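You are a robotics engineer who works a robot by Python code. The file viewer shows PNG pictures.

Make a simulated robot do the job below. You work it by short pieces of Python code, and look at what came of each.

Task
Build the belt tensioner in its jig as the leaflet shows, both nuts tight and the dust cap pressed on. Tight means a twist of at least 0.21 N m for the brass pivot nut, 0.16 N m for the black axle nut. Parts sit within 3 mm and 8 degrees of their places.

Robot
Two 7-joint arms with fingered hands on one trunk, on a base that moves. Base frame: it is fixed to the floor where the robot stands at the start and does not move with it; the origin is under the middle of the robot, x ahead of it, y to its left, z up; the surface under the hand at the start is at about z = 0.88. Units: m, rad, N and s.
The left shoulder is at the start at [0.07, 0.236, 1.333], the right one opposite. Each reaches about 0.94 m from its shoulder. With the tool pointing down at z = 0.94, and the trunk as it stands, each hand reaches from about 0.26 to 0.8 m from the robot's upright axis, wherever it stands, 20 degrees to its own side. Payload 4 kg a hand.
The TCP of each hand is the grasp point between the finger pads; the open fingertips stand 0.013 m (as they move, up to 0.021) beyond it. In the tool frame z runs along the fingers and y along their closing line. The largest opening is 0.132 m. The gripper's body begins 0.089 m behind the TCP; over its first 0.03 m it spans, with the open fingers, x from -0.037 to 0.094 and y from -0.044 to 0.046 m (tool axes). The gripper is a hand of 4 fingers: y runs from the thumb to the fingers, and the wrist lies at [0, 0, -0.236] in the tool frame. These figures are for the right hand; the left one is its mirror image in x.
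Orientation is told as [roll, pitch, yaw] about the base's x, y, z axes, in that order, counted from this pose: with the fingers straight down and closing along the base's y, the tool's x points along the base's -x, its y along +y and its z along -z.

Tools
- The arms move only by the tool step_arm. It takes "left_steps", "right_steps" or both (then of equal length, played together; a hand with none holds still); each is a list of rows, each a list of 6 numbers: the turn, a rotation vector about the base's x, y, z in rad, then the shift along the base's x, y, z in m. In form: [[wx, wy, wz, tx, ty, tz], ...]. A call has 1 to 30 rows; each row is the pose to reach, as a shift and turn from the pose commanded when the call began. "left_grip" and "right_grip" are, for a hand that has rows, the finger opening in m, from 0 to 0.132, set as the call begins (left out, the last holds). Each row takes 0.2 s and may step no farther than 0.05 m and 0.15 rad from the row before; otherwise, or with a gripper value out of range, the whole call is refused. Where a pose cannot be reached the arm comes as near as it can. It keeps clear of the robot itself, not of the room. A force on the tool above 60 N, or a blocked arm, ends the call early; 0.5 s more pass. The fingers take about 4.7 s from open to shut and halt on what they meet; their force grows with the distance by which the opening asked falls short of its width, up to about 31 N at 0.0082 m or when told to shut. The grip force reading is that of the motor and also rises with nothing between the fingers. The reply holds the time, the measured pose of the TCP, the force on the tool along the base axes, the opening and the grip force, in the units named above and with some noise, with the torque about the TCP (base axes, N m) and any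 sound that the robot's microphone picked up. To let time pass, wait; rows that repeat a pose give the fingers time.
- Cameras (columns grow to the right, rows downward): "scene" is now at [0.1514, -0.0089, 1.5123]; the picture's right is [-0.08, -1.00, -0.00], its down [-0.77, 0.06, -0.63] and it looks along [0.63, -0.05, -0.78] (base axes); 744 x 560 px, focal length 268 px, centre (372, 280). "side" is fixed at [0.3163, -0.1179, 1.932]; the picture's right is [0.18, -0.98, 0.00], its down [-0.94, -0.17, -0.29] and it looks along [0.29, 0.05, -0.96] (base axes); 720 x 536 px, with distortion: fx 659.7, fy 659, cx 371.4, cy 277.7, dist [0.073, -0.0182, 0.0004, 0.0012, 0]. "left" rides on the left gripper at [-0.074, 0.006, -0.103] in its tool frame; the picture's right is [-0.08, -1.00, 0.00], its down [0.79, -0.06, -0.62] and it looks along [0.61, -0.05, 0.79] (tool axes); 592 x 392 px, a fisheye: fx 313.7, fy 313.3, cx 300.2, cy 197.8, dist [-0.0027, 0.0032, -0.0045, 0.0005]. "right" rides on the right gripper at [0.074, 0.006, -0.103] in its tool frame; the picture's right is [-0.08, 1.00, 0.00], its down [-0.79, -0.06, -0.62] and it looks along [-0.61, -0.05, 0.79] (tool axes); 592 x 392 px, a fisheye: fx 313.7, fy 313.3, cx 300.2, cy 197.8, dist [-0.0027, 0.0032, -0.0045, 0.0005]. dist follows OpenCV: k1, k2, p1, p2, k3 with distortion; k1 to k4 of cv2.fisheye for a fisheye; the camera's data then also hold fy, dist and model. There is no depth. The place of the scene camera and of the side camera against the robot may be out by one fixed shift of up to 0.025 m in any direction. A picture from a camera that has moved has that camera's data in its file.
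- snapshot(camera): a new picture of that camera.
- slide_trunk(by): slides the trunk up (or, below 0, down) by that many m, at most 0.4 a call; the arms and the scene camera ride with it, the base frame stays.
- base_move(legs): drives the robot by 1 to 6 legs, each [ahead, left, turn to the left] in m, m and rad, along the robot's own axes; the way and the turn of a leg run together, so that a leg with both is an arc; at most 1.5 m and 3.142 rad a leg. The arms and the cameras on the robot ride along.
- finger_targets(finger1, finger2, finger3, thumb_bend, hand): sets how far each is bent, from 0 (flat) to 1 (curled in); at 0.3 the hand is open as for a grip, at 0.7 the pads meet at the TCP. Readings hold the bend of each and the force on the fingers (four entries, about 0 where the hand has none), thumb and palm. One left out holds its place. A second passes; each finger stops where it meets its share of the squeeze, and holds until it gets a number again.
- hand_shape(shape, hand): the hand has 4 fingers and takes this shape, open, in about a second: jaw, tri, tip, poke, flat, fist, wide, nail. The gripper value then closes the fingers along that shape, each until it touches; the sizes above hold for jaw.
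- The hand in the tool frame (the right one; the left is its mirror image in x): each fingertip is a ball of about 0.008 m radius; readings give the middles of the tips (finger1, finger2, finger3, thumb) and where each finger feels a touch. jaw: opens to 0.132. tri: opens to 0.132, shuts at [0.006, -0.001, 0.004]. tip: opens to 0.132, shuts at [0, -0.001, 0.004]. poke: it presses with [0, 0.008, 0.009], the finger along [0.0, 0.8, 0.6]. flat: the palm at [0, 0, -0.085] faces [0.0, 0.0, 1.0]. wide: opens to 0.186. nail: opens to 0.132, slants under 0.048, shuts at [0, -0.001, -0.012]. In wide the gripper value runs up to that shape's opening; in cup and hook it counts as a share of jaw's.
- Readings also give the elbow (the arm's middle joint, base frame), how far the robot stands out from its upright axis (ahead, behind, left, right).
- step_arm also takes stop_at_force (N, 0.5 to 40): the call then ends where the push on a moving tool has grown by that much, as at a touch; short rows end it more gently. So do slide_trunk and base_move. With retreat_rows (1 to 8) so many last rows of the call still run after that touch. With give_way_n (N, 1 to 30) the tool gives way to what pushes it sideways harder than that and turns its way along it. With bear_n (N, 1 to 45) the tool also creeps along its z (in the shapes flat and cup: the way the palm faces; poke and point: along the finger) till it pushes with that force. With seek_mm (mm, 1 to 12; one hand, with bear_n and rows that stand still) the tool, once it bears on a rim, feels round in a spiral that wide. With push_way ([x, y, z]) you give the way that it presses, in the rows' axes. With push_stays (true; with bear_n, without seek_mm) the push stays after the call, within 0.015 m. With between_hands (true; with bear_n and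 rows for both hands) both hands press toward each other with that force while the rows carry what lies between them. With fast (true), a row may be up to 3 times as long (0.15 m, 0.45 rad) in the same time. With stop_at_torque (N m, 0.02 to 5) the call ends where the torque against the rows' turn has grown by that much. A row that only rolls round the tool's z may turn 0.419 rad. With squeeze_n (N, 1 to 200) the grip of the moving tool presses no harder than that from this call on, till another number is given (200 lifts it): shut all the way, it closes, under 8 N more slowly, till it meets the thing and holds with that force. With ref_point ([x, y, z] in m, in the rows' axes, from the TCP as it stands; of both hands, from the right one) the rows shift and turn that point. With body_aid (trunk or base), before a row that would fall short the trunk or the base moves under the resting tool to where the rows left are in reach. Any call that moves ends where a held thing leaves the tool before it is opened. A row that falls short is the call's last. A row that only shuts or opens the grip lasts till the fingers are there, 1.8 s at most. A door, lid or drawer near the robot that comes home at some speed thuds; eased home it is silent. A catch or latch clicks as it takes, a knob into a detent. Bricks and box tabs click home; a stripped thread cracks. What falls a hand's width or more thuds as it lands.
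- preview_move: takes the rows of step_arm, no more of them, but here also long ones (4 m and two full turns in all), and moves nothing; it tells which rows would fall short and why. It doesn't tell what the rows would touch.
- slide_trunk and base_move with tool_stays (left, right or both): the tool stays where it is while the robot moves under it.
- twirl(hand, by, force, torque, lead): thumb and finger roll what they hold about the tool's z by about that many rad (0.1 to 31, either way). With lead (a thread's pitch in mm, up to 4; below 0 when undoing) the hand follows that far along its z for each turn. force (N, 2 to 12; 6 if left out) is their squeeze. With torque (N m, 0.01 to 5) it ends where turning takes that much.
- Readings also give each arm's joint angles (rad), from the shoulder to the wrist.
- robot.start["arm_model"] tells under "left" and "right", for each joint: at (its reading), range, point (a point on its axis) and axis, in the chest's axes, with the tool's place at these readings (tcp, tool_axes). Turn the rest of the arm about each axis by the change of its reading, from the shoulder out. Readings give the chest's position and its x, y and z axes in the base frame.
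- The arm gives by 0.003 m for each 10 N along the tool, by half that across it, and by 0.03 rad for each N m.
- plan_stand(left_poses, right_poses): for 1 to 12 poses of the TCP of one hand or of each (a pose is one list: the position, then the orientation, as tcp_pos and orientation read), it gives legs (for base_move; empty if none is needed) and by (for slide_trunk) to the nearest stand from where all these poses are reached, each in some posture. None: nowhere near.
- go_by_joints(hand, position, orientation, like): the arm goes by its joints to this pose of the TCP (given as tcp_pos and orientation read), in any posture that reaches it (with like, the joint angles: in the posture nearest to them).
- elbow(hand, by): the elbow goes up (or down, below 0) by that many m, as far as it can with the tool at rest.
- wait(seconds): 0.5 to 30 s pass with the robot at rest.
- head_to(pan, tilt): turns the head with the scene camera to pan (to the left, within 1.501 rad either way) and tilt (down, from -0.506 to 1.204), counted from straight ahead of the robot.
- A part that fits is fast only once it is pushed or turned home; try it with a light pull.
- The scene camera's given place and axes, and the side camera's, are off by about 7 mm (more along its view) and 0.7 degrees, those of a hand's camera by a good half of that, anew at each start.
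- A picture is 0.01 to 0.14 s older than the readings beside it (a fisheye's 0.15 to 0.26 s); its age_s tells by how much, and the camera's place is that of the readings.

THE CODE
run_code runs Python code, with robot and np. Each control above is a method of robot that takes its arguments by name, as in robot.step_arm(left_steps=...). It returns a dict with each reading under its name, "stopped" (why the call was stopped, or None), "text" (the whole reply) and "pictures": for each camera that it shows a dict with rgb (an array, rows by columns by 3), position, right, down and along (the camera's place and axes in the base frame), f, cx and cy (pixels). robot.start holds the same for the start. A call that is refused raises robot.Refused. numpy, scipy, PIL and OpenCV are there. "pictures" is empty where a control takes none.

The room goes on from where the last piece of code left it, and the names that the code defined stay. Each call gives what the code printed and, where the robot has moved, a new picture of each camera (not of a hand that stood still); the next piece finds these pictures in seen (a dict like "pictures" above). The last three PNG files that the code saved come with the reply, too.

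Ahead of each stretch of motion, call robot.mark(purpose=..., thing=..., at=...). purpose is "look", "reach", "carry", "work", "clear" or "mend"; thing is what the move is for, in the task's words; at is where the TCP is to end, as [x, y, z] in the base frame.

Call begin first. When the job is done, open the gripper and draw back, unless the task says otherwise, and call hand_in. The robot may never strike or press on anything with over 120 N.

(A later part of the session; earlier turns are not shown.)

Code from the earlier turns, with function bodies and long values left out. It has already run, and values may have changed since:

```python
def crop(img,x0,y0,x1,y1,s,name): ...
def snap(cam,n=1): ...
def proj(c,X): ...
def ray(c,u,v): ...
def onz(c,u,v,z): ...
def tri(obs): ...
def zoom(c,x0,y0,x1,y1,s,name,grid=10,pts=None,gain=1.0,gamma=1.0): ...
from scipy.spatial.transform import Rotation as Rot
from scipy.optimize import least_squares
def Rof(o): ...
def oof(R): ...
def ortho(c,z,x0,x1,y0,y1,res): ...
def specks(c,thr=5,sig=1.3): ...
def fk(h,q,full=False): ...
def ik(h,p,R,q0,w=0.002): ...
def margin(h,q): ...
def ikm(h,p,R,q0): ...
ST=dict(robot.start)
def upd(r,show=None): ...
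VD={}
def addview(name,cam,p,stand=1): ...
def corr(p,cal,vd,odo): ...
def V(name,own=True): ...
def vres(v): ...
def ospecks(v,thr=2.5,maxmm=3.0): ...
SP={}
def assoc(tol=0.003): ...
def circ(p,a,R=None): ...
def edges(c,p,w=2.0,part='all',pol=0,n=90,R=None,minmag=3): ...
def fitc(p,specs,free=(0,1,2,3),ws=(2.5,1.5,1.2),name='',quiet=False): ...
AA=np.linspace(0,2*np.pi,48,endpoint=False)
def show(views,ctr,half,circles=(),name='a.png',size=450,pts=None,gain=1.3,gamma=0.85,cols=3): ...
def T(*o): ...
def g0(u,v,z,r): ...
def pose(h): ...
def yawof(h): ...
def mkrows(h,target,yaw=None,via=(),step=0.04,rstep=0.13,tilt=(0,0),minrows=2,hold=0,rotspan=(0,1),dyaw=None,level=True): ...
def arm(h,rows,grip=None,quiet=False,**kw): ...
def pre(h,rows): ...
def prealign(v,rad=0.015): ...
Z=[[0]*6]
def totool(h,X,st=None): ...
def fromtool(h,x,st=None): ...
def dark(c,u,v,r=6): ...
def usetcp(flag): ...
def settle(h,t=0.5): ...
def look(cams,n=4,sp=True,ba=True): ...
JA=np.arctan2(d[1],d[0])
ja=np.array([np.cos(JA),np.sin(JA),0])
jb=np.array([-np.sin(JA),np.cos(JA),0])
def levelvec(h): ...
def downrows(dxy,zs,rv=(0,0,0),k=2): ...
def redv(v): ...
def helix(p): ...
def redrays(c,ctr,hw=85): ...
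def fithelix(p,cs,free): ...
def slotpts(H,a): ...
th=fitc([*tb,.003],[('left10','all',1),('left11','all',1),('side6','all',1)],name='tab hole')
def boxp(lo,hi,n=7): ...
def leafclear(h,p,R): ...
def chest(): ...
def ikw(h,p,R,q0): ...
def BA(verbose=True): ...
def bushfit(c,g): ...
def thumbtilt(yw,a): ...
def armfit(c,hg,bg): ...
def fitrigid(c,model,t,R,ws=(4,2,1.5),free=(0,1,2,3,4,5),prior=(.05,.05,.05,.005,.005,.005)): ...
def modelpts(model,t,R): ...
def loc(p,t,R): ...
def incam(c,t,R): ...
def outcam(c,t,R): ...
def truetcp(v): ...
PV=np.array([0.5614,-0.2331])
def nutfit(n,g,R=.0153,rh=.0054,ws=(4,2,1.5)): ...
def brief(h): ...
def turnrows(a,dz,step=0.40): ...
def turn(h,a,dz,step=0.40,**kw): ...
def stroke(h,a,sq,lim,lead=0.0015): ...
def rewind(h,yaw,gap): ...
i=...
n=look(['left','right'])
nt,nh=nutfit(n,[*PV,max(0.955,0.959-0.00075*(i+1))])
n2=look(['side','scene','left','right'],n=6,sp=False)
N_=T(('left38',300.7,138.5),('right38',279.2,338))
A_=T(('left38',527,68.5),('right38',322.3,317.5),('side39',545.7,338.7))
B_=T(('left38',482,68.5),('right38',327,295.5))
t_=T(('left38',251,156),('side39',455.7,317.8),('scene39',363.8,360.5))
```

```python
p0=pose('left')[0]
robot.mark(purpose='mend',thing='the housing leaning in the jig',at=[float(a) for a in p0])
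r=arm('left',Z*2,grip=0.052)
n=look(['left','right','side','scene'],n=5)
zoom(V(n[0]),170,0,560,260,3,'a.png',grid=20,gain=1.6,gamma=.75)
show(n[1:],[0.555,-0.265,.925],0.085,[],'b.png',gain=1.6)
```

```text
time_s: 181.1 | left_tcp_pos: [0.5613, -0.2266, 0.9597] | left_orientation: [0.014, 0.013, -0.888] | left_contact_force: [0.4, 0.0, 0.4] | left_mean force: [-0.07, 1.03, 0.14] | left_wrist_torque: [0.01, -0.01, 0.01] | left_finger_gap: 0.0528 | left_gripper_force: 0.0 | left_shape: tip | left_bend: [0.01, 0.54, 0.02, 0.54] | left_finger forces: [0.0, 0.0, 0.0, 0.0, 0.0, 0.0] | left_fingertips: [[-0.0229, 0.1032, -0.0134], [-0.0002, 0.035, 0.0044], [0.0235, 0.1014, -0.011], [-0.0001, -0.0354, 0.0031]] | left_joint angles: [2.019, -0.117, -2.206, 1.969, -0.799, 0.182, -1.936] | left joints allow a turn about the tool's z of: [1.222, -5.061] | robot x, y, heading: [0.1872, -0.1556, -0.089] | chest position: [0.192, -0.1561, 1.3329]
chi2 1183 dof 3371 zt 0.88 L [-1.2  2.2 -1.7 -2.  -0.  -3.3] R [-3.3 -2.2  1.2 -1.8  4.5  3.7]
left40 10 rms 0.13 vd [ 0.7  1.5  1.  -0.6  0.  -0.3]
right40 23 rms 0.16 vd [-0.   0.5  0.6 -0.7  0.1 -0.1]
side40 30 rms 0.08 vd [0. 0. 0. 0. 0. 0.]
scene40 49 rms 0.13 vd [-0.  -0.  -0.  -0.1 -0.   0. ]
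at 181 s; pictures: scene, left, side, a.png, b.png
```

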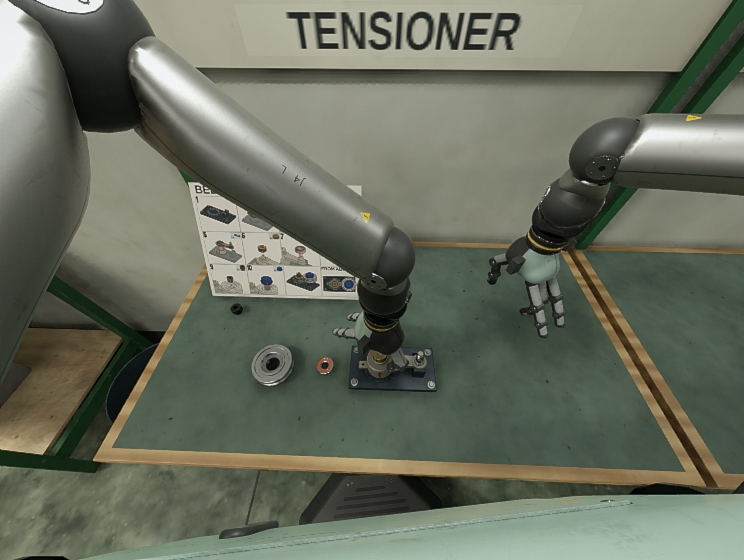

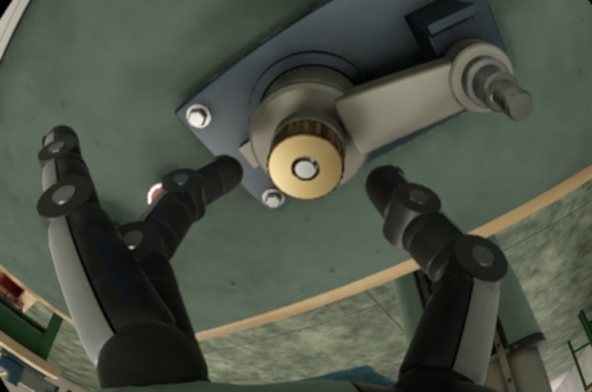

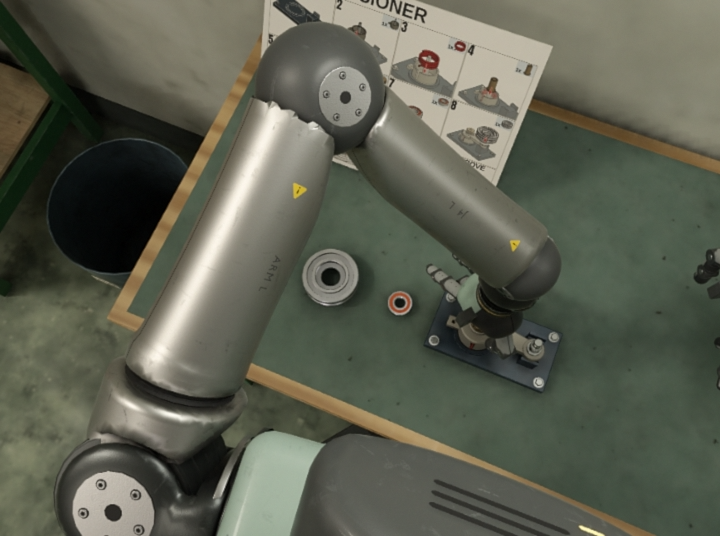

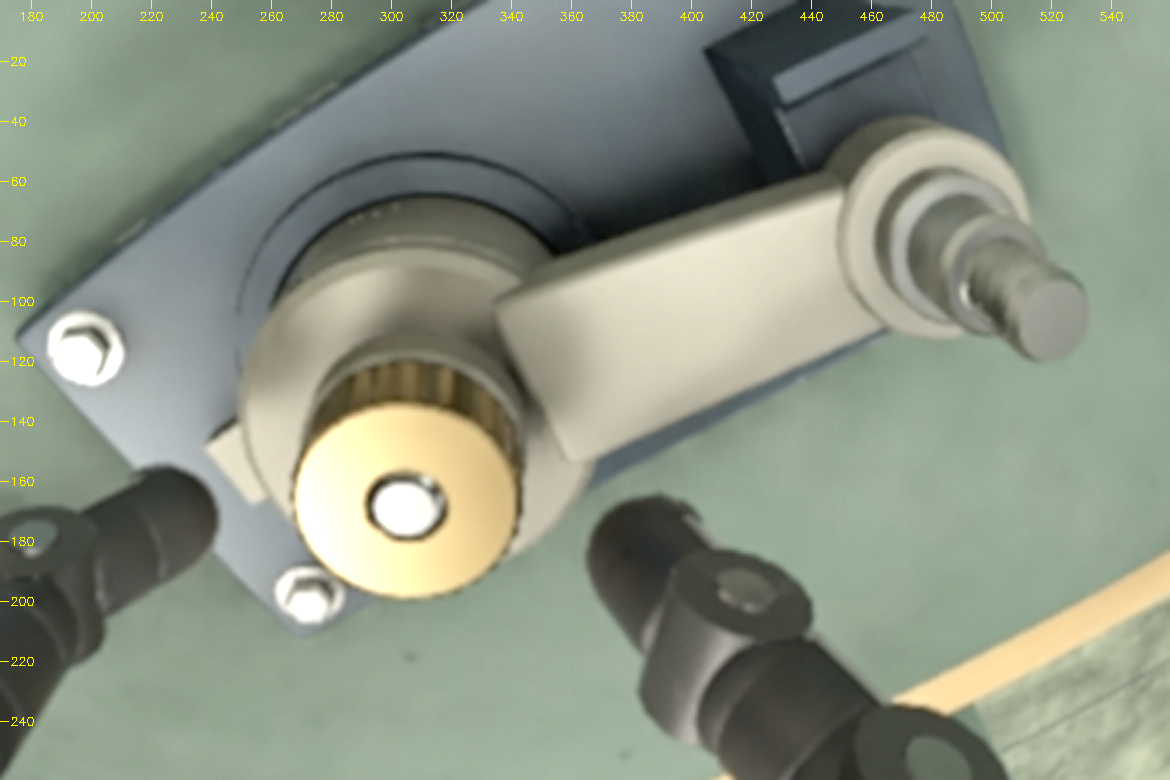

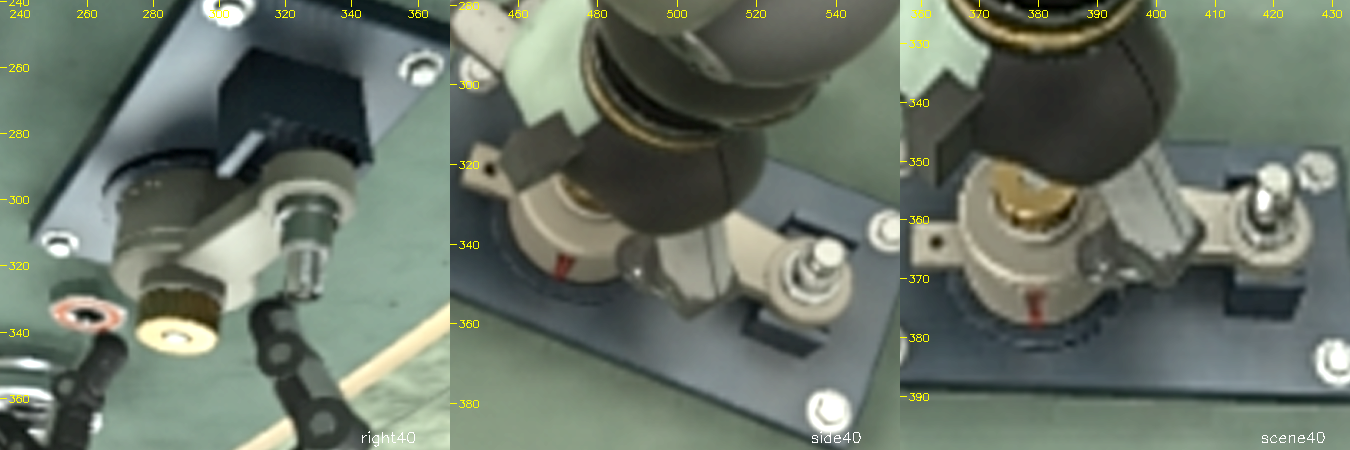

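```python
def jig(nm,X): d=np.array(X[:3])-np.r_[PV,0]; print(nm,'along',round(d@-ja,4),'toward robot',round(d@jb,4),'z',round(X[2],4))
N_=T(('left40',305,168),('right40',287,340.8)); A_=T(('left40',518.3,105.7),('side40',537.8,342.5),('scene40',420,353.3))
B_=T(('left40',481.5,77),('right40',326,299))
nt=fitc([*N_,.0152],[('left40','all',-1),('right40','all',-1)],free=(0,1,2),name='nut')
bo=fitc([*B_,.0162],[('left40',[(150,370)],-1),('right40',[(170,370)],-1),('side40',[(170,330)],-1)],free=(0,1,2),name='boss')
t_=T(('side40',452.7,321.3),('scene40',362.8,364))
for nm,X in dict(nut=nt,axle=A_,boss=bo,tab=t_).items(): jig(nm,X)
print((A_-bo[:3])/np.linalg.norm(A_-bo[:3]))
c=V('left40')
for nm,q in dict(a=(427.5,27),b=(431,35),c=(477,3.5),d=(479.5,11)).items(): jig(nm,onz(c,*q,0.931))
show(['right40','right31'],[0.555,-0.26,.925],0.075,[],'c.png',size=650,gain=1.7,gamma=.7)
zoom(V('right30'),205,5,375,130,7,'a.png',gain=2.5,gamma=.7)
```

```text
tri [ 0.5659 -0.2318  0.9571] [0.0003 0.0003]
tri [ 0.542  -0.3118  0.9769] [0.0001 0.0001 0.    ]
tri [ 0.539  -0.3138  0.9412] [0.0009 0.0009]
nut [ 0.5659 -0.2319  0.9575  0.0152] n [79, 90] med 0.41 inl 0.57
boss [ 0.5394 -0.3125  0.9444  0.0162] n [30, 50, 37] med 0.24 inl 0.74
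tri [ 0.5699 -0.1944  0.9008] [0.0004 0.0004]
nut along -0.0021 toward robot -0.0041 z 0.9575
axle along 0.0811 toward robot 0.0024 z 0.9769
boss along 0.0823 toward robot 0.0048 z 0.9444
tab along -0.0396 toward robot -0.0002 z 0.9008
[0.0804 0.0209 0.9965]
a along 0.0723 toward robot -0.0221 z 0.931
b along 0.0722 toward robot -0.0182 z 0.931
c along 0.0994 toward robot -0.0221 z 0.931
d along 0.0991 toward robot -0.0185 z 0.931
at 181 s; pictures: c.png, a.png
```

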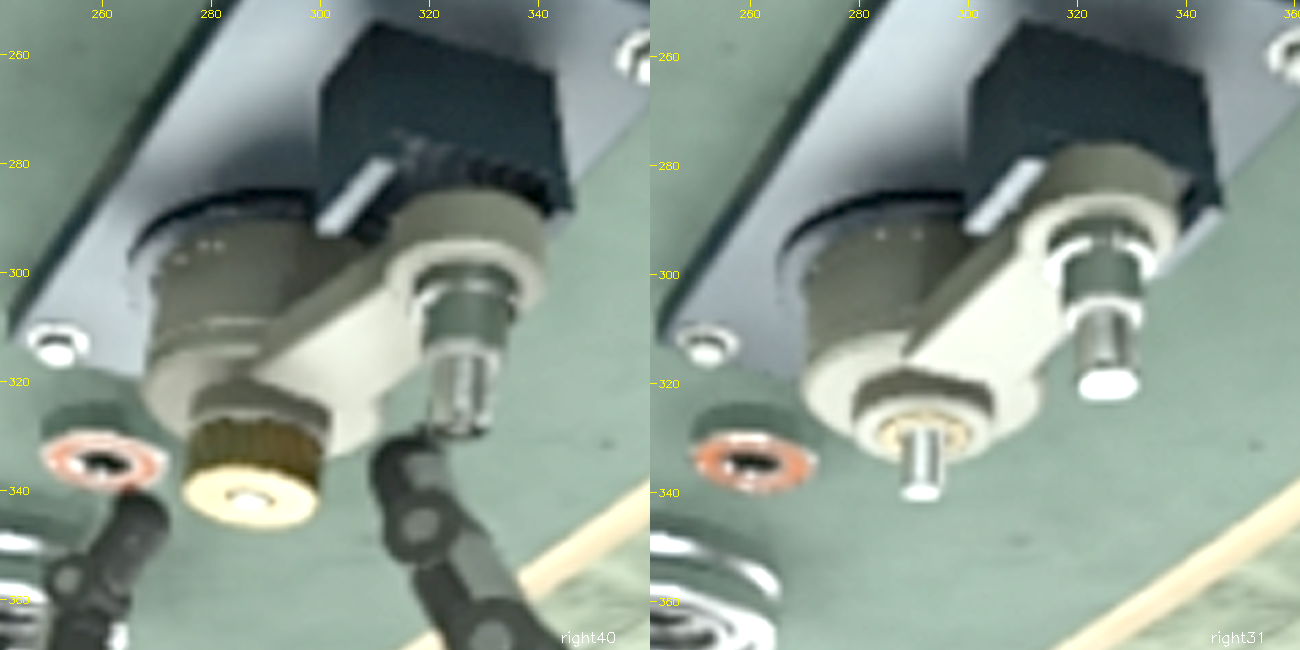

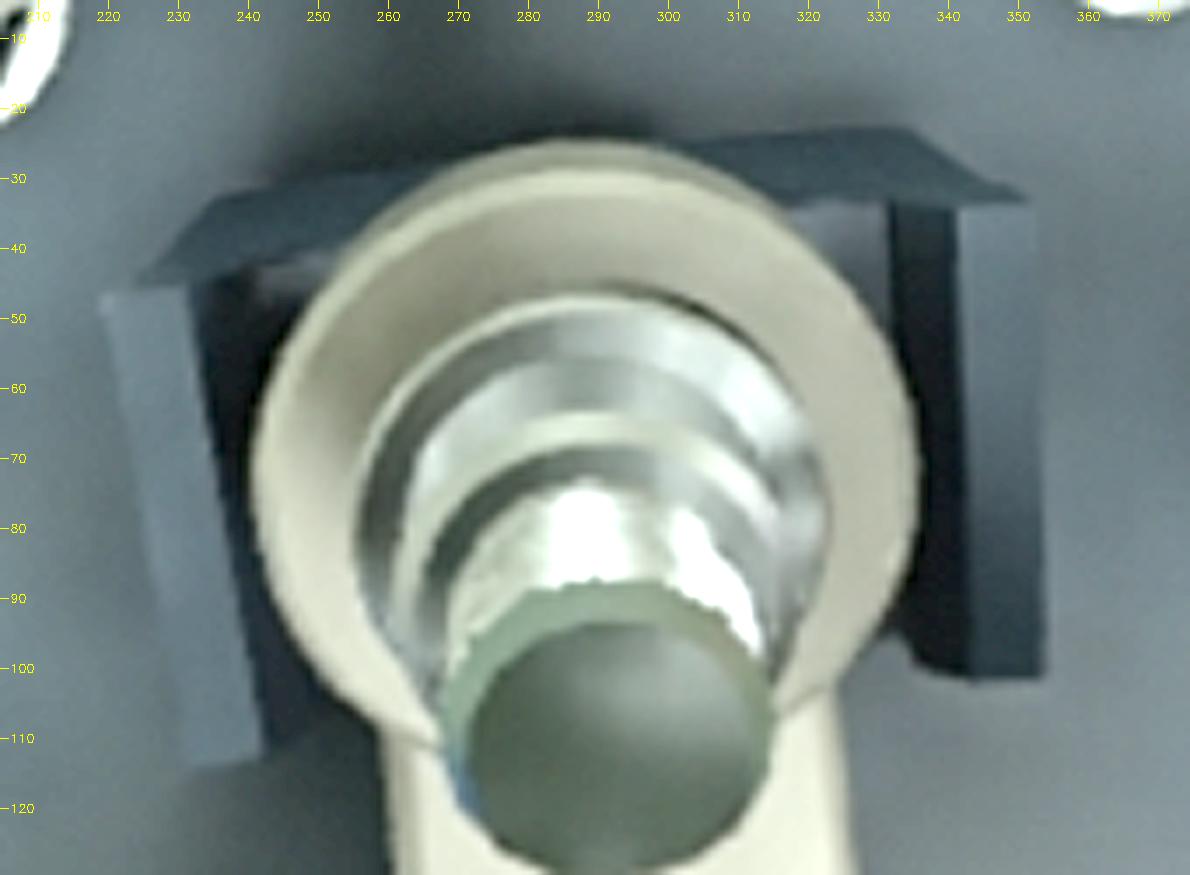

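```python
pt=truetcp('left40'); dy=JA-yawof('left'); lv=levelvec('left')
B=np.r_[PV,0]-ja*0.053+jb*(0.0022+0.0012); B[2]=0.944
cen=np.r_[nt[:2],0.960]-pt
rows=[]
nr=17
for i in range(nr):
    s=(i+1)/nr; k=min(1,(i+1)/3)
    rows.append([*(Rot.from_rotvec([0,0,dy*s])*Rot.from_rotvec(lv*k)).as_rotvec(),*(cen*k)])
rv=rows[-1][:3]
for s,z in [(.2,.960),(.55,.959),(.88,.956),(1,.950),(1,.944)]:
    q=(pt+cen)*(1-s)+B*s; q[2]=z; rows.append([*rv,*(q-pt)])
robot.mark(purpose='mend',thing='the tensioner arm off its cradle',at=[float(a) for a in B])
r=arm('left',rows); settle('left')
n=look(['left','right','scene']); jig('tcp',truetcp(n[0]))
zoom(V(n[0]),150,0,460,330,3,'a.png',grid=20,gain=1.6,gamma=.75)
show(n[1:],[0.555,-0.265,.925],0.085,[],'b.png',gain=1.6,size=600)
```

```text
time_s: 185.8 | left_tcp_pos: [0.5468, -0.2887, 0.9437] | left_orientation: [-0.005, -0.012, 1.37] | left_contact_force: [0.9, -0.2, -0.6] | left_wrist_torque: [-0.01, 0.02, -0.02] | left_finger_gap: 0.0528 | left_gripper_force: 0.0 | left_shape: tip | left_bend: [0.01, 0.54, 0.02, 0.54] | left_finger forces: [0.0, 0.0, 0.0, 0.0, 0.0, 0.0] | left_fingertips: [[-0.0224, 0.1031, -0.0118], [-0.0002, 0.035, 0.0044], [0.0235, 0.1014, -0.011], [-0.0001, -0.0354, 0.0031]] | left_joint angles: [1.728, -0.157, -1.958, 1.768, -1.148, 0.068, 0.225] | left joints allow a turn about the tool's z of: [2.793, -2.793] | robot x, y, heading: [0.1872, -0.1556, -0.089] | chest position: [0.1922, -0.1562, 1.3327]
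settle [0.5468, -0.2887, 0.9437] [0.5466, -0.2887, 0.944] [-0.005, -0.012, 1.37] [-0.005, -0.008, 1.368] F [-0.17, 0.5, -0.02] [0.0, 0.2, -0.2]
chi2 1241 dof 3549 zt 0.88 L [-1.1  2.2 -1.8 -2.  -0.1 -3.2] R [-3.3 -2.1  1.1 -1.8  4.5  3.7]
left41 12 rms 0.15 vd [ 1.  -0.2 -0.6  0.  -0.1 -1.4]
right41 26 rms 0.17 vd [ 0.1  0.6  0.4 -0.6  0.  -0.1]
scene41 51 rms 0.12 vd [-0.1  0.  -0.1  0.   0.1 -0.1]
tcp along 0.0576 toward robot 0.0027 z 0.9426
at 186 s; pictures: scene, left, side, a.png, b.png
```

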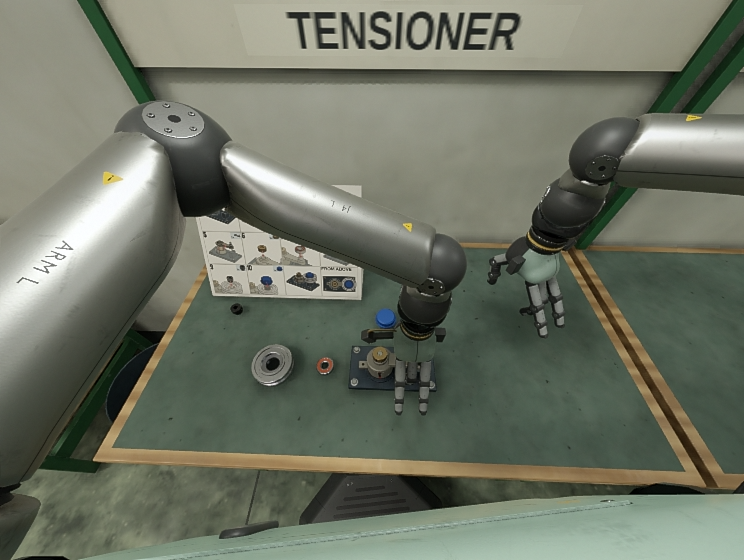

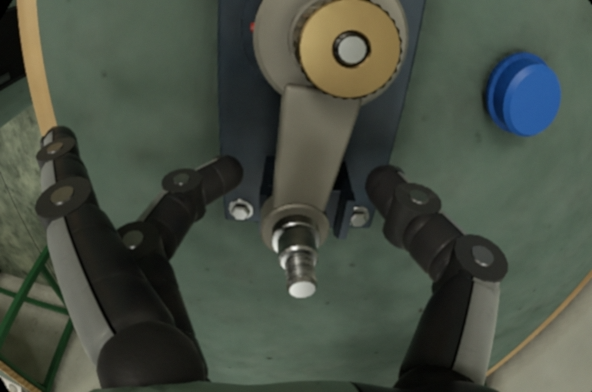

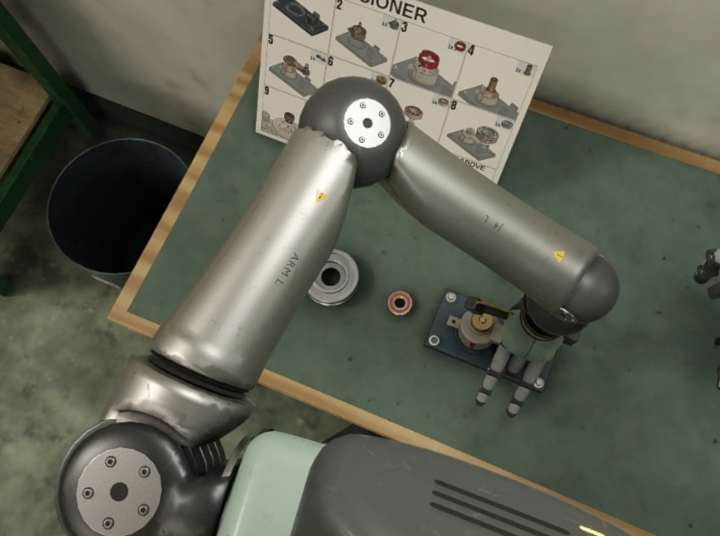

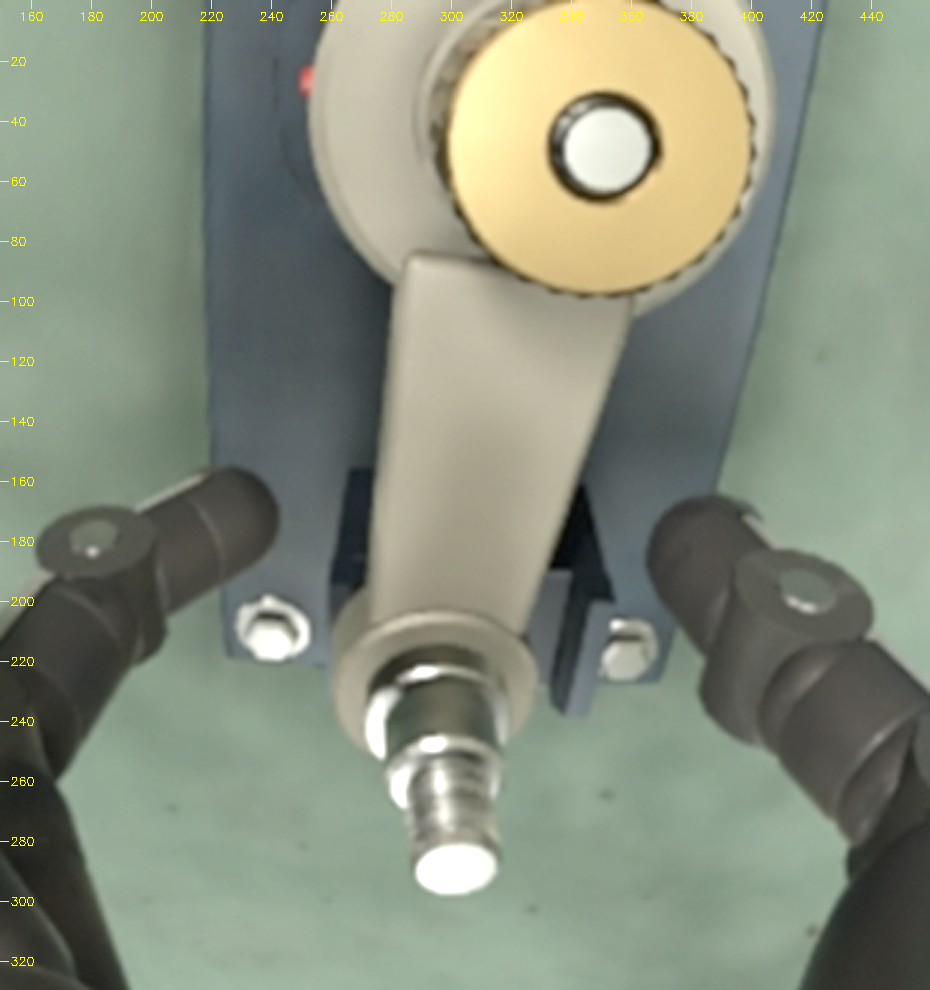

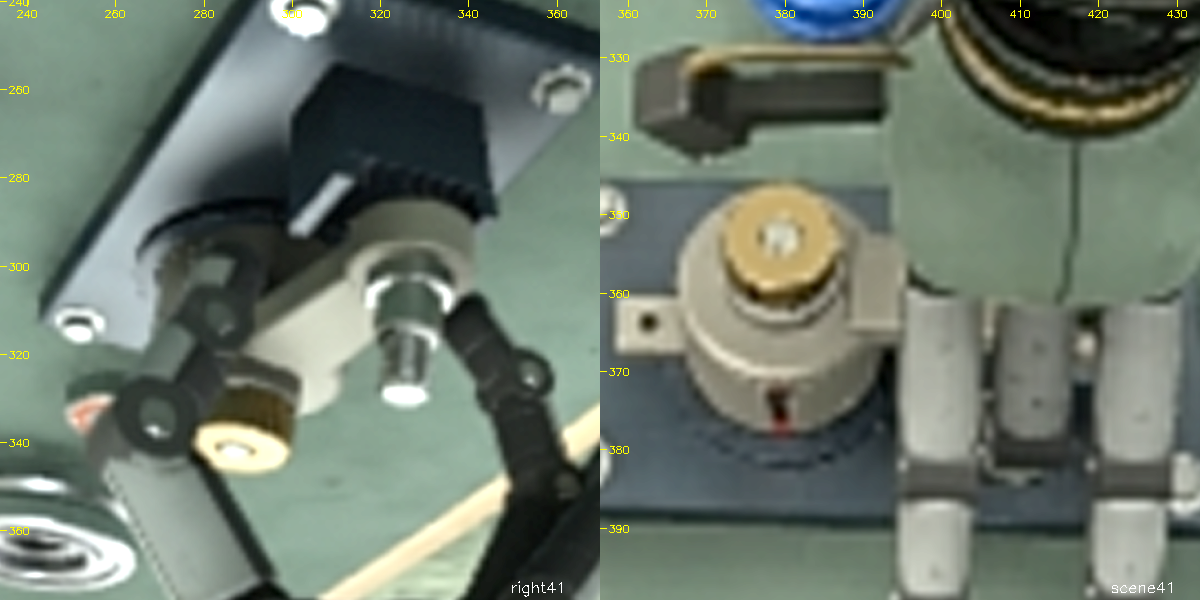

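```python
N_=T(('left41',351,48.5),('right41',285.3,341.2),('scene41',379.5,352.7)); A_=T(('left41',301.3,288.7),('right41',325.7,328.7))
def multirigid(specs,t,R,ws=(4,2,1.5)):
    x=np.zeros(6)
    def cur(x): return t+x[3:],Rot.from_rotvec(x[:3]).as_matrix()@R
    cs=[V(s[0]) for s in specs]
    for w in ws:
        t_,R_=cur(x); E=[edges(c,[*(t_+R_@np.array(m[1][:3])),m[1][3]],w if c['cam']=='left' else min(w,2),m[2],m[3],R=R_) for c,m in zip(cs,specs)]
        def f(y):
            t_,R_=cur(y/1000)
            return np.concatenate([((proj(c,circ([*(t_+R_@np.array(m[1][:3])),m[1][3]],e[:,0],R_))-e[:,1:3])*e[:,3:5]).sum(1) for c,m,e in zip(cs,specs,E) if len(e)])
        s=least_squares(f,x*1000,loss='cauchy',f_scale=0.3); x=s.x/1000
    t_,R_=cur(x); print('med',np.median(np.abs(s.fun)).round(2),[len(e) for e in E]); return t_,R_
NT=[0,0,.0315,.0152]; BO=[.0854,0,.0122,.0162]; AX=[.0858,0,.0473,.005]; DI=[0,0,.0055,.029]
def asm(l,r,t,R):
    t,R=multirigid([(l,NT,'all',-1),(r,NT,'all',-1),(l,AX,'all',-1),(r,AX,'all',-1),(l,BO,[(70,130),(230,290)],-1),(r,BO,[(-90,90)],-1),(l,DI,[(40,110),(250,320)],-1)],t,R)
    jig('hub bottom',t); jig('boss bottom',t+R@[.0854,0,0]); jig('base',t+R@[0,0,-.0295]); jig('nut top',t+R@NT[:3]); print('lean along',R[:,2]@-ja,'toward robot',R[:,2]@jb,'yaw err deg',np.degrees(np.arcsin(R[:,0]@jb)))
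    show([l,r],t+R@[.04,0,.015],0.08,[circ([*(t+R@np.array(m[:3])),m[3]],AA,R) for m in (NT,BO,AX,DI)],'a.png',size=650)
    return t,R
ex=A_-N_; Rg=Rot.align_vectors([ex,[0.1,0.02,1]],[[.0858,0,.0158],[0,0,1]],weights=[1000,1])[0].as_matrix(); tg=N_-Rg@NT[:3]
tS,RS=asm('left41','right41',tg,Rg)
jig('beam mid at grip',tS+RS@[.058,0,.006]); 
for q in fromtool('left',ST['left_fingertips'])[[1,3]]: jig('tip',q+VD['left41'][3:])
```

```text
tri [ 0.567  -0.2318  0.9572] [0.0006 0.0013 0.0008]
tri [ 0.5419 -0.3123  0.9775] [0.0002 0.0002]
med 0.23 [22, 66, 90, 90, 16, 38, 24]
hub bottom along -0.0017 toward robot -0.0014 z 0.9257
boss bottom along 0.0832 toward robot 0.0063 z 0.931
base along -0.0001 toward robot 0.0012 z 0.8964
nut top along -0.0034 toward robot -0.0041 z 0.9571
lean along -0.054097265156854424 toward robot -0.08809066375945669 yaw err deg 5.121514020356747
beam mid at grip along 0.0556 toward robot 0.0033 z 0.9353
tip along 0.0577 toward robot 0.0377 z 0.938
tip along 0.0571 toward robot -0.0327 z 0.9397
at 186 s; pictures: a.png
```

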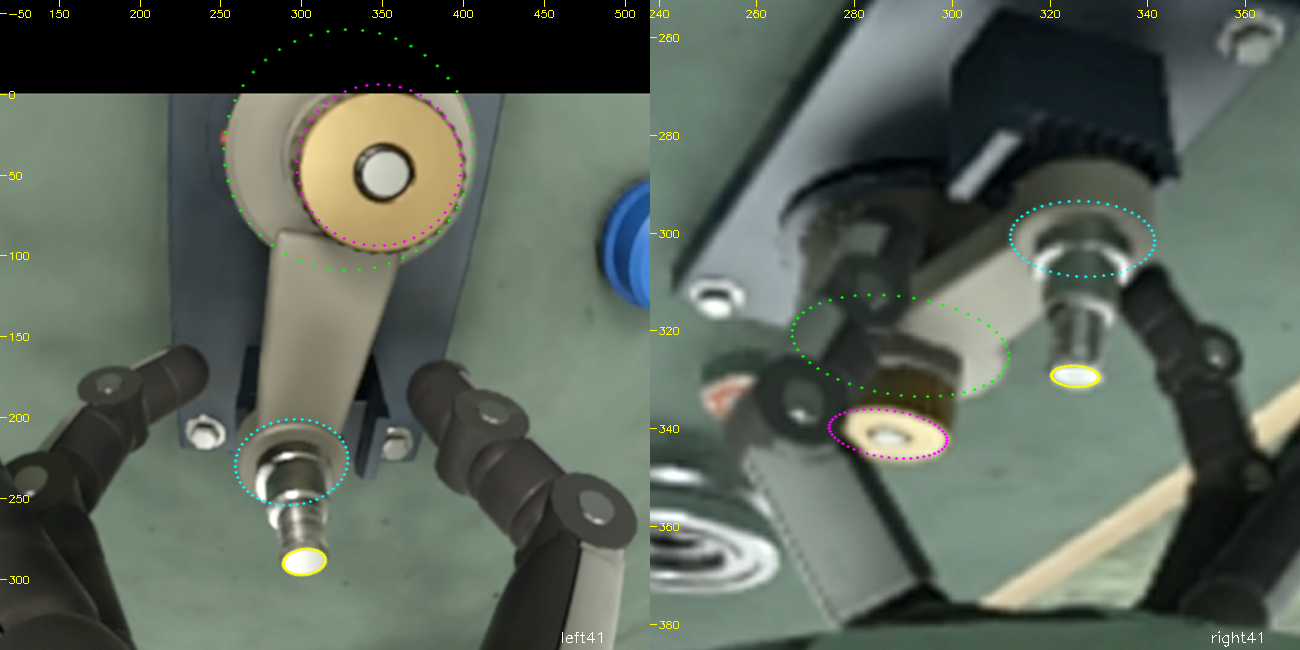

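```python
Rnom=np.stack([-ja,-jb,[0,0,1]],1); w=Rot.from_matrix(RS@Rnom.T).as_rotvec(); w=w-jb*(w@jb); print(w)
sh=ja*0.004+jb*0.0008+[0,0,-0.003]
r=arm('left',[[*(w*.5),*(sh*.5)],[*w,*sh]],grip=0.036,quiet=True); brief('left')
r=arm('left',Z*2,grip=0.0,squeeze_n=14,quiet=True); brief('left'); print(ST['left_fingertips'])
n=look(['left','right']); tS,RS=asm(n[0],n[1],tS,RS); jig('tcp',truetcp(n[0]))
```

```text
[ 0.0181  0.0838 -0.0921]
{'tcp_pos': [0.5466, -0.2846, 0.94], 'orientation': [0.074, -0.007, 1.274], 'contact_force': [-0.4, 0.4, -0.2], 'wrist_torque': [0.0, 0.01, 0.01], 'finger_gap': 0.0392, 'finger forces': [0.0, 0.1, 0.1, 0.0, 0.0, 0.1]} q7 0.077 t 187.2 None []
{'tcp_pos': [0.5467, -0.2848, 0.9396], 'orientation': [0.074, -0.007, 1.276], 'contact_force': [0.5, 0.0, 0.2], 'wrist_torque': [0.0, -0.02, -0.01], 'finger_gap': 0.0231, 'finger forces': [0.1, 11.5, 0.1, 0.1, 11.3, 0.0]} q7 0.079 t 189.1 None []
[[-0.0226, 0.0886, -0.0019], [0.0001, 0.0173, 0.005], [0.0229, 0.0893, -0.0007], [0.0001, -0.0212, 0.0032]]
chi2 1274 dof 3627 zt 0.88 L [-1.2  2.  -1.9 -1.9 -0.1 -3.2] R [-3.3 -2.   1.1 -1.8  4.5  3.7]
left42 11 rms 0.16 vd [-0.4  1.9 -0.7 -0.4 -0.  -0.4]
right42 24 rms 0.15 vd [-0.   0.5  0.3 -0.5  0.1 -0. ]
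med 0.37 [66, 56, 90, 74, 17, 12, 32]
hub bottom along -0.0011 toward robot -0.0016 z 0.926
boss bottom along 0.0838 toward robot 0.0067 z 0.9307
base along 0.0002 toward robot 0.0014 z 0.8966
nut top along -0.0025 toward robot -0.0048 z 0.9573
lean along -0.045350212632055506 toward robot -0.10200652692424489 yaw err deg 5.526052090194577
tcp along 0.0537 toward robot 0.0038 z 0.9392
at 189 s; pictures: scene, left, side, a.png
```

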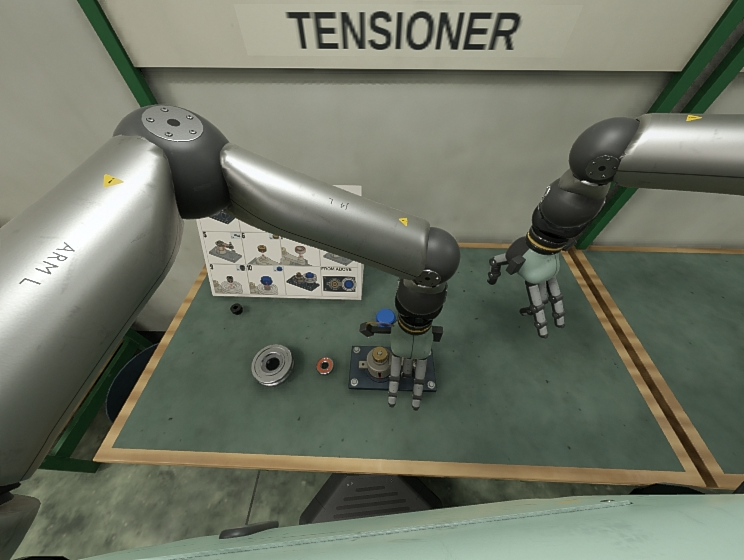

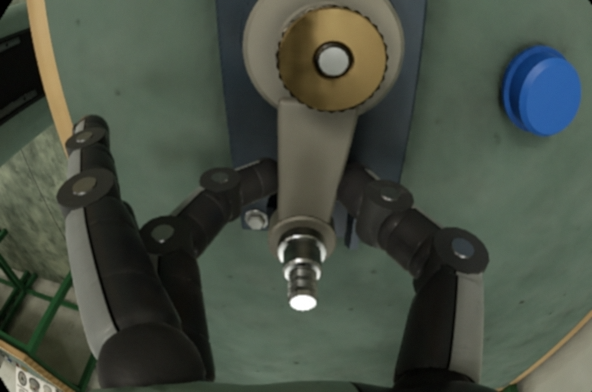

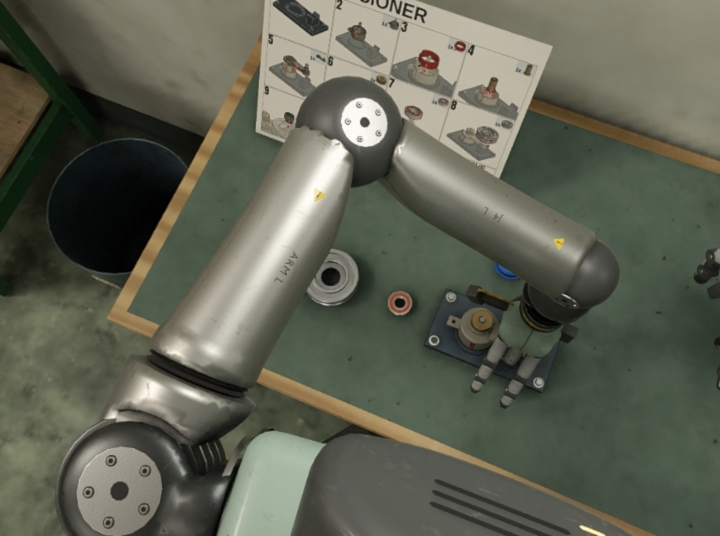

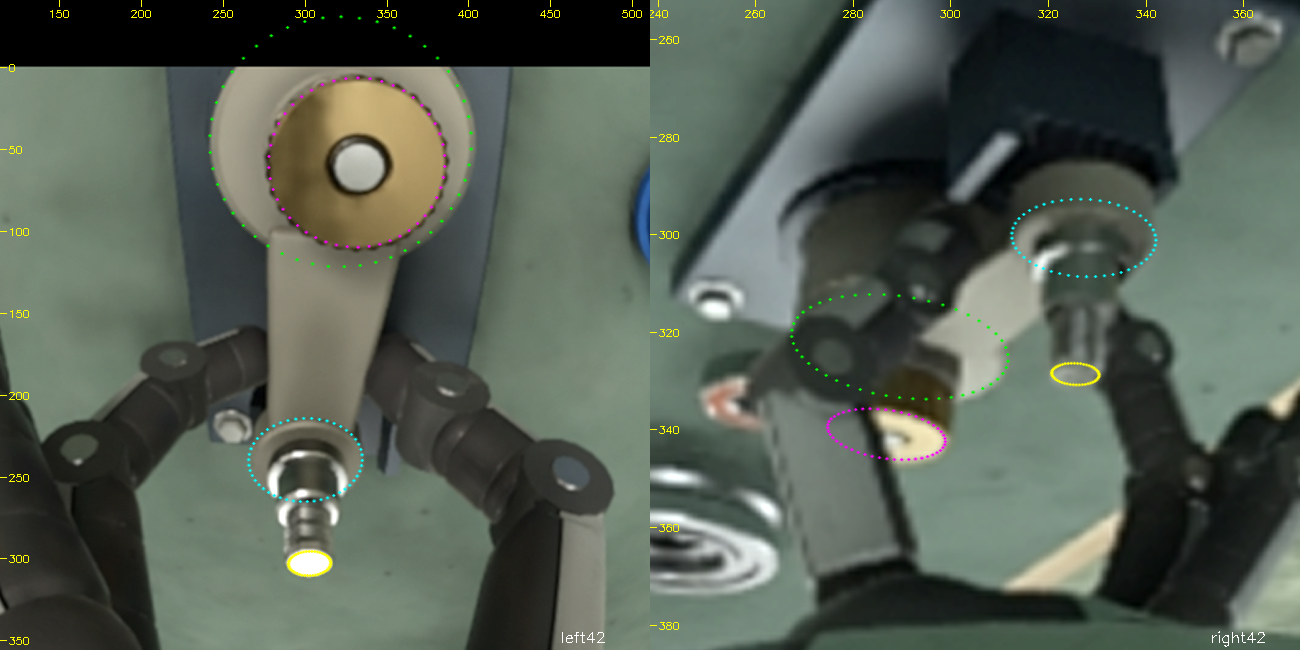

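```python
pt=truetcp(n[0]); body=(pt-tS)@RS; goal=np.r_[PV,0.9238]+Rnom@body; d=goal-pt; print(body,d)
d=d-jb*0.0007
w2=-w*np.array([1.05,1.05,1.05])
rows=[[*(w2*[s*.5,s*.5,s]),d[0]*s,d[1]*s,0] for s in (.25,.5,.75,1)]+[[*(w2*[.5+s*.5,.5+s*.5,1]),d[0],d[1],d[2]*s] for s in (.25,.5,.75,1)]
r=arm('left',rows,stop_at_force=9,quiet=True); brief('left')
n=look(['left','right']); jig('tcp',truetcp(n[0])); tS,RS=asm(n[0],n[1],np.r_[PV,0.9238],Rnom)
```

```text
[ 0.0557 -0.0011  0.0101] [ 0.0023 -0.0026 -0.0053]
{'tcp_pos': [0.5479, -0.287, 0.9348], 'orientation': [-0.007, -0.008, 1.369], 'contact_force': [0.4, 0.0, 0.3], 'wrist_torque': [0.04, 0.02, 0.02], 'finger_gap': 0.023, 'finger forces': [0.0, 12.2, 0.0, 0.0, 11.5, 0.0]} q7 0.213 t 191.0 None []
chi2 1301 dof 3693 zt 0.88 L [-1.   1.9 -1.9 -1.9 -0.1 -3.2] R [-3.3 -2.   1.1 -1.8  4.5  3.8]
left43 8 rms 0.19 vd [ 1.4  0.9  0.6  0.7 -0.3 -0.4]
right43 24 rms 0.12 vd [ 0.6  0.4  0.2 -0.6 -0.1  0. ]
tcp along 0.0557 toward robot 0.001 z 0.9344
med 0.34 [68, 70, 90, 90, 28, 44, 35]
hub bottom along 0.0001 toward robot 0.0 z 0.9236
boss bottom along 0.0855 toward robot -0.0002 z 0.9246
base along 0.0005 toward robot 0.0001 z 0.8941
nut top along -0.0003 toward robot -0.0001 z 0.9551
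lean along -0.012455170859774345 toward robot -0.002621121334049623 yaw err deg -0.10398528441290236
at 191 s; pictures: scene, left, side, a.png
```

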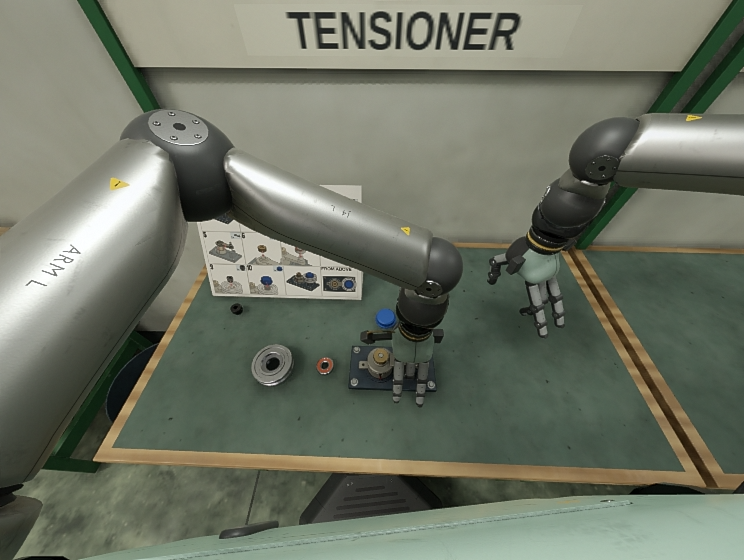

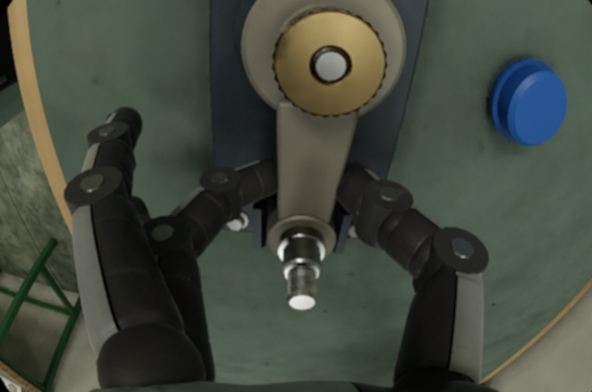

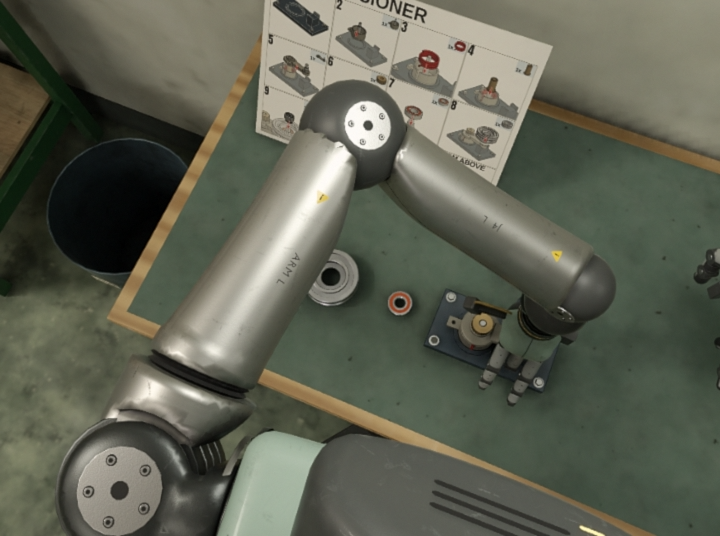

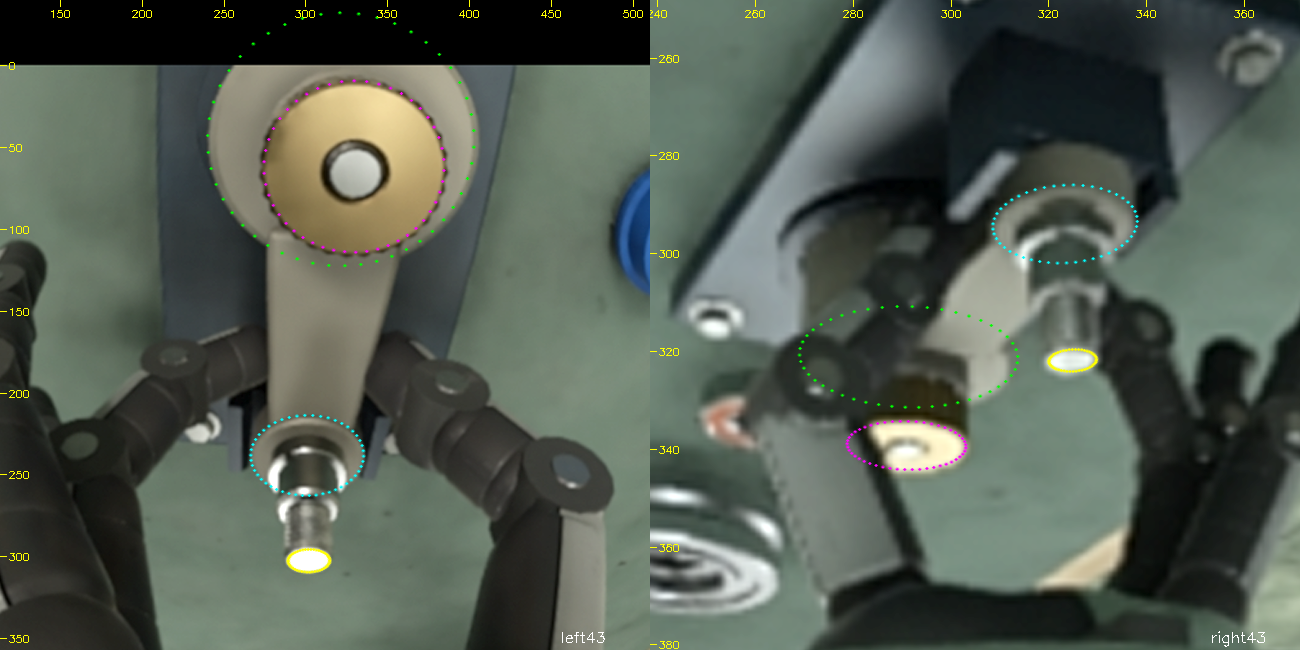

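```python
def goto(h,tgt,yaw=None,off=None,via=(),**kw):
    # tgt and via are true places; off is the reading's error at the present pose
    off=np.zeros(3) if off is None else off
    return mkrows(h,np.array(tgt)-off,yaw,via=[np.array(v)-off for v in via],**kw)
off=VD[n[0]][3:].copy(); pt=truetcp(n[0]); yw=np.radians(100)
tgt=np.r_[PV,0.9543]-Rof([0,0,yw])@[0,-0.0006,0]
rows=goto('left',tgt,yw,off,via=[pt+[0,0,.02],tgt+[0,-.01,.003]],step=0.018)
r=arm('left',Z,grip=0.046,quiet=True); brief('left')
robot.mark(purpose='reach',thing='the brass pivot nut',at=[float(a) for a in tgt])
r=arm('left',rows,quiet=True); settle('left')
n=look(['left','right']); jig('tcp',truetcp(n[0])); tS,RS=asm(n[0],n[1],np.r_[PV,0.9238],Rnom)
nt,nh=nutfit(n,[*PV,0.955]); print(totool('left',nt[:3]-VD[n[0]][3:]))
th2=fitc(th,[(n[0],'all',1)],free=(0,1),ws=(5,2),name='tab'); jig('tab',th2)
```

```text
{'tcp_pos': [0.5483, -0.2869, 0.9351], 'orientation': [-0.009, -0.008, 1.369], 'contact_force': [-0.1, 0.5, 0.6], 'wrist_torque': [0.0, -0.02, 0.01], 'finger_gap': 0.0463, 'finger forces': [0.0, 0.0, 0.0, 0.0, 0.0, 0.0]} q7 0.215 t 192.7 None []
settle [0.5606, -0.2327, 0.9552] [0.5603, -0.233, 0.9549] [-0.006, -0.001, 1.746] [-0.006, -0.003, 1.746] F [-0.07, -0.35, -0.18] [0.0, 0.6, -0.1]
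chi2 1337 dof 3761 zt 0.88 L [-1.1  1.7 -2.1 -1.8 -0.1 -3.1] R [-3.3 -2.   1.1 -1.8  4.5  3.8]
left44 7 rms 0.14 vd [-0.6  0.1  0.8  0.3 -0.2 -0.3]
right44 25 rms 0.16 vd [-0.1  0.3  0.1 -0.5  0.1 -0. ]
tcp along 0.0003 toward robot 0.0008 z 0.9546
med 0.26 [77, 90, 90, 57, 29, 45, 21]
hub bottom along -0.0008 toward robot -0.0007 z 0.9239
boss bottom along 0.0846 toward robot -0.0009 z 0.9237
base along -0.0008 toward robot -0.0006 z 0.8944
nut top along -0.0007 toward robot -0.0007 z 0.9554
lean along 0.0021941413794794155 toward robot -0.0016669711787948812 yaw err deg -0.1287398439186166
nut top [ 0.562  -0.2329  0.9554  0.0153] n [76, 90] med 0.19 inl 0.81
nut hole [ 0.562  -0.2332  0.955   0.0054] n [73, 71] med 0.26 inl 0.65
[-0.0001 -0.0015 -0.0007]
tab [ 0.5694 -0.1948  0.9012  0.0029] n [90] med 0.31 inl 0.9
tab along -0.0391 toward robot 0.0002 z 0.9012
at 195 s; pictures: scene, left, side, a.png
```

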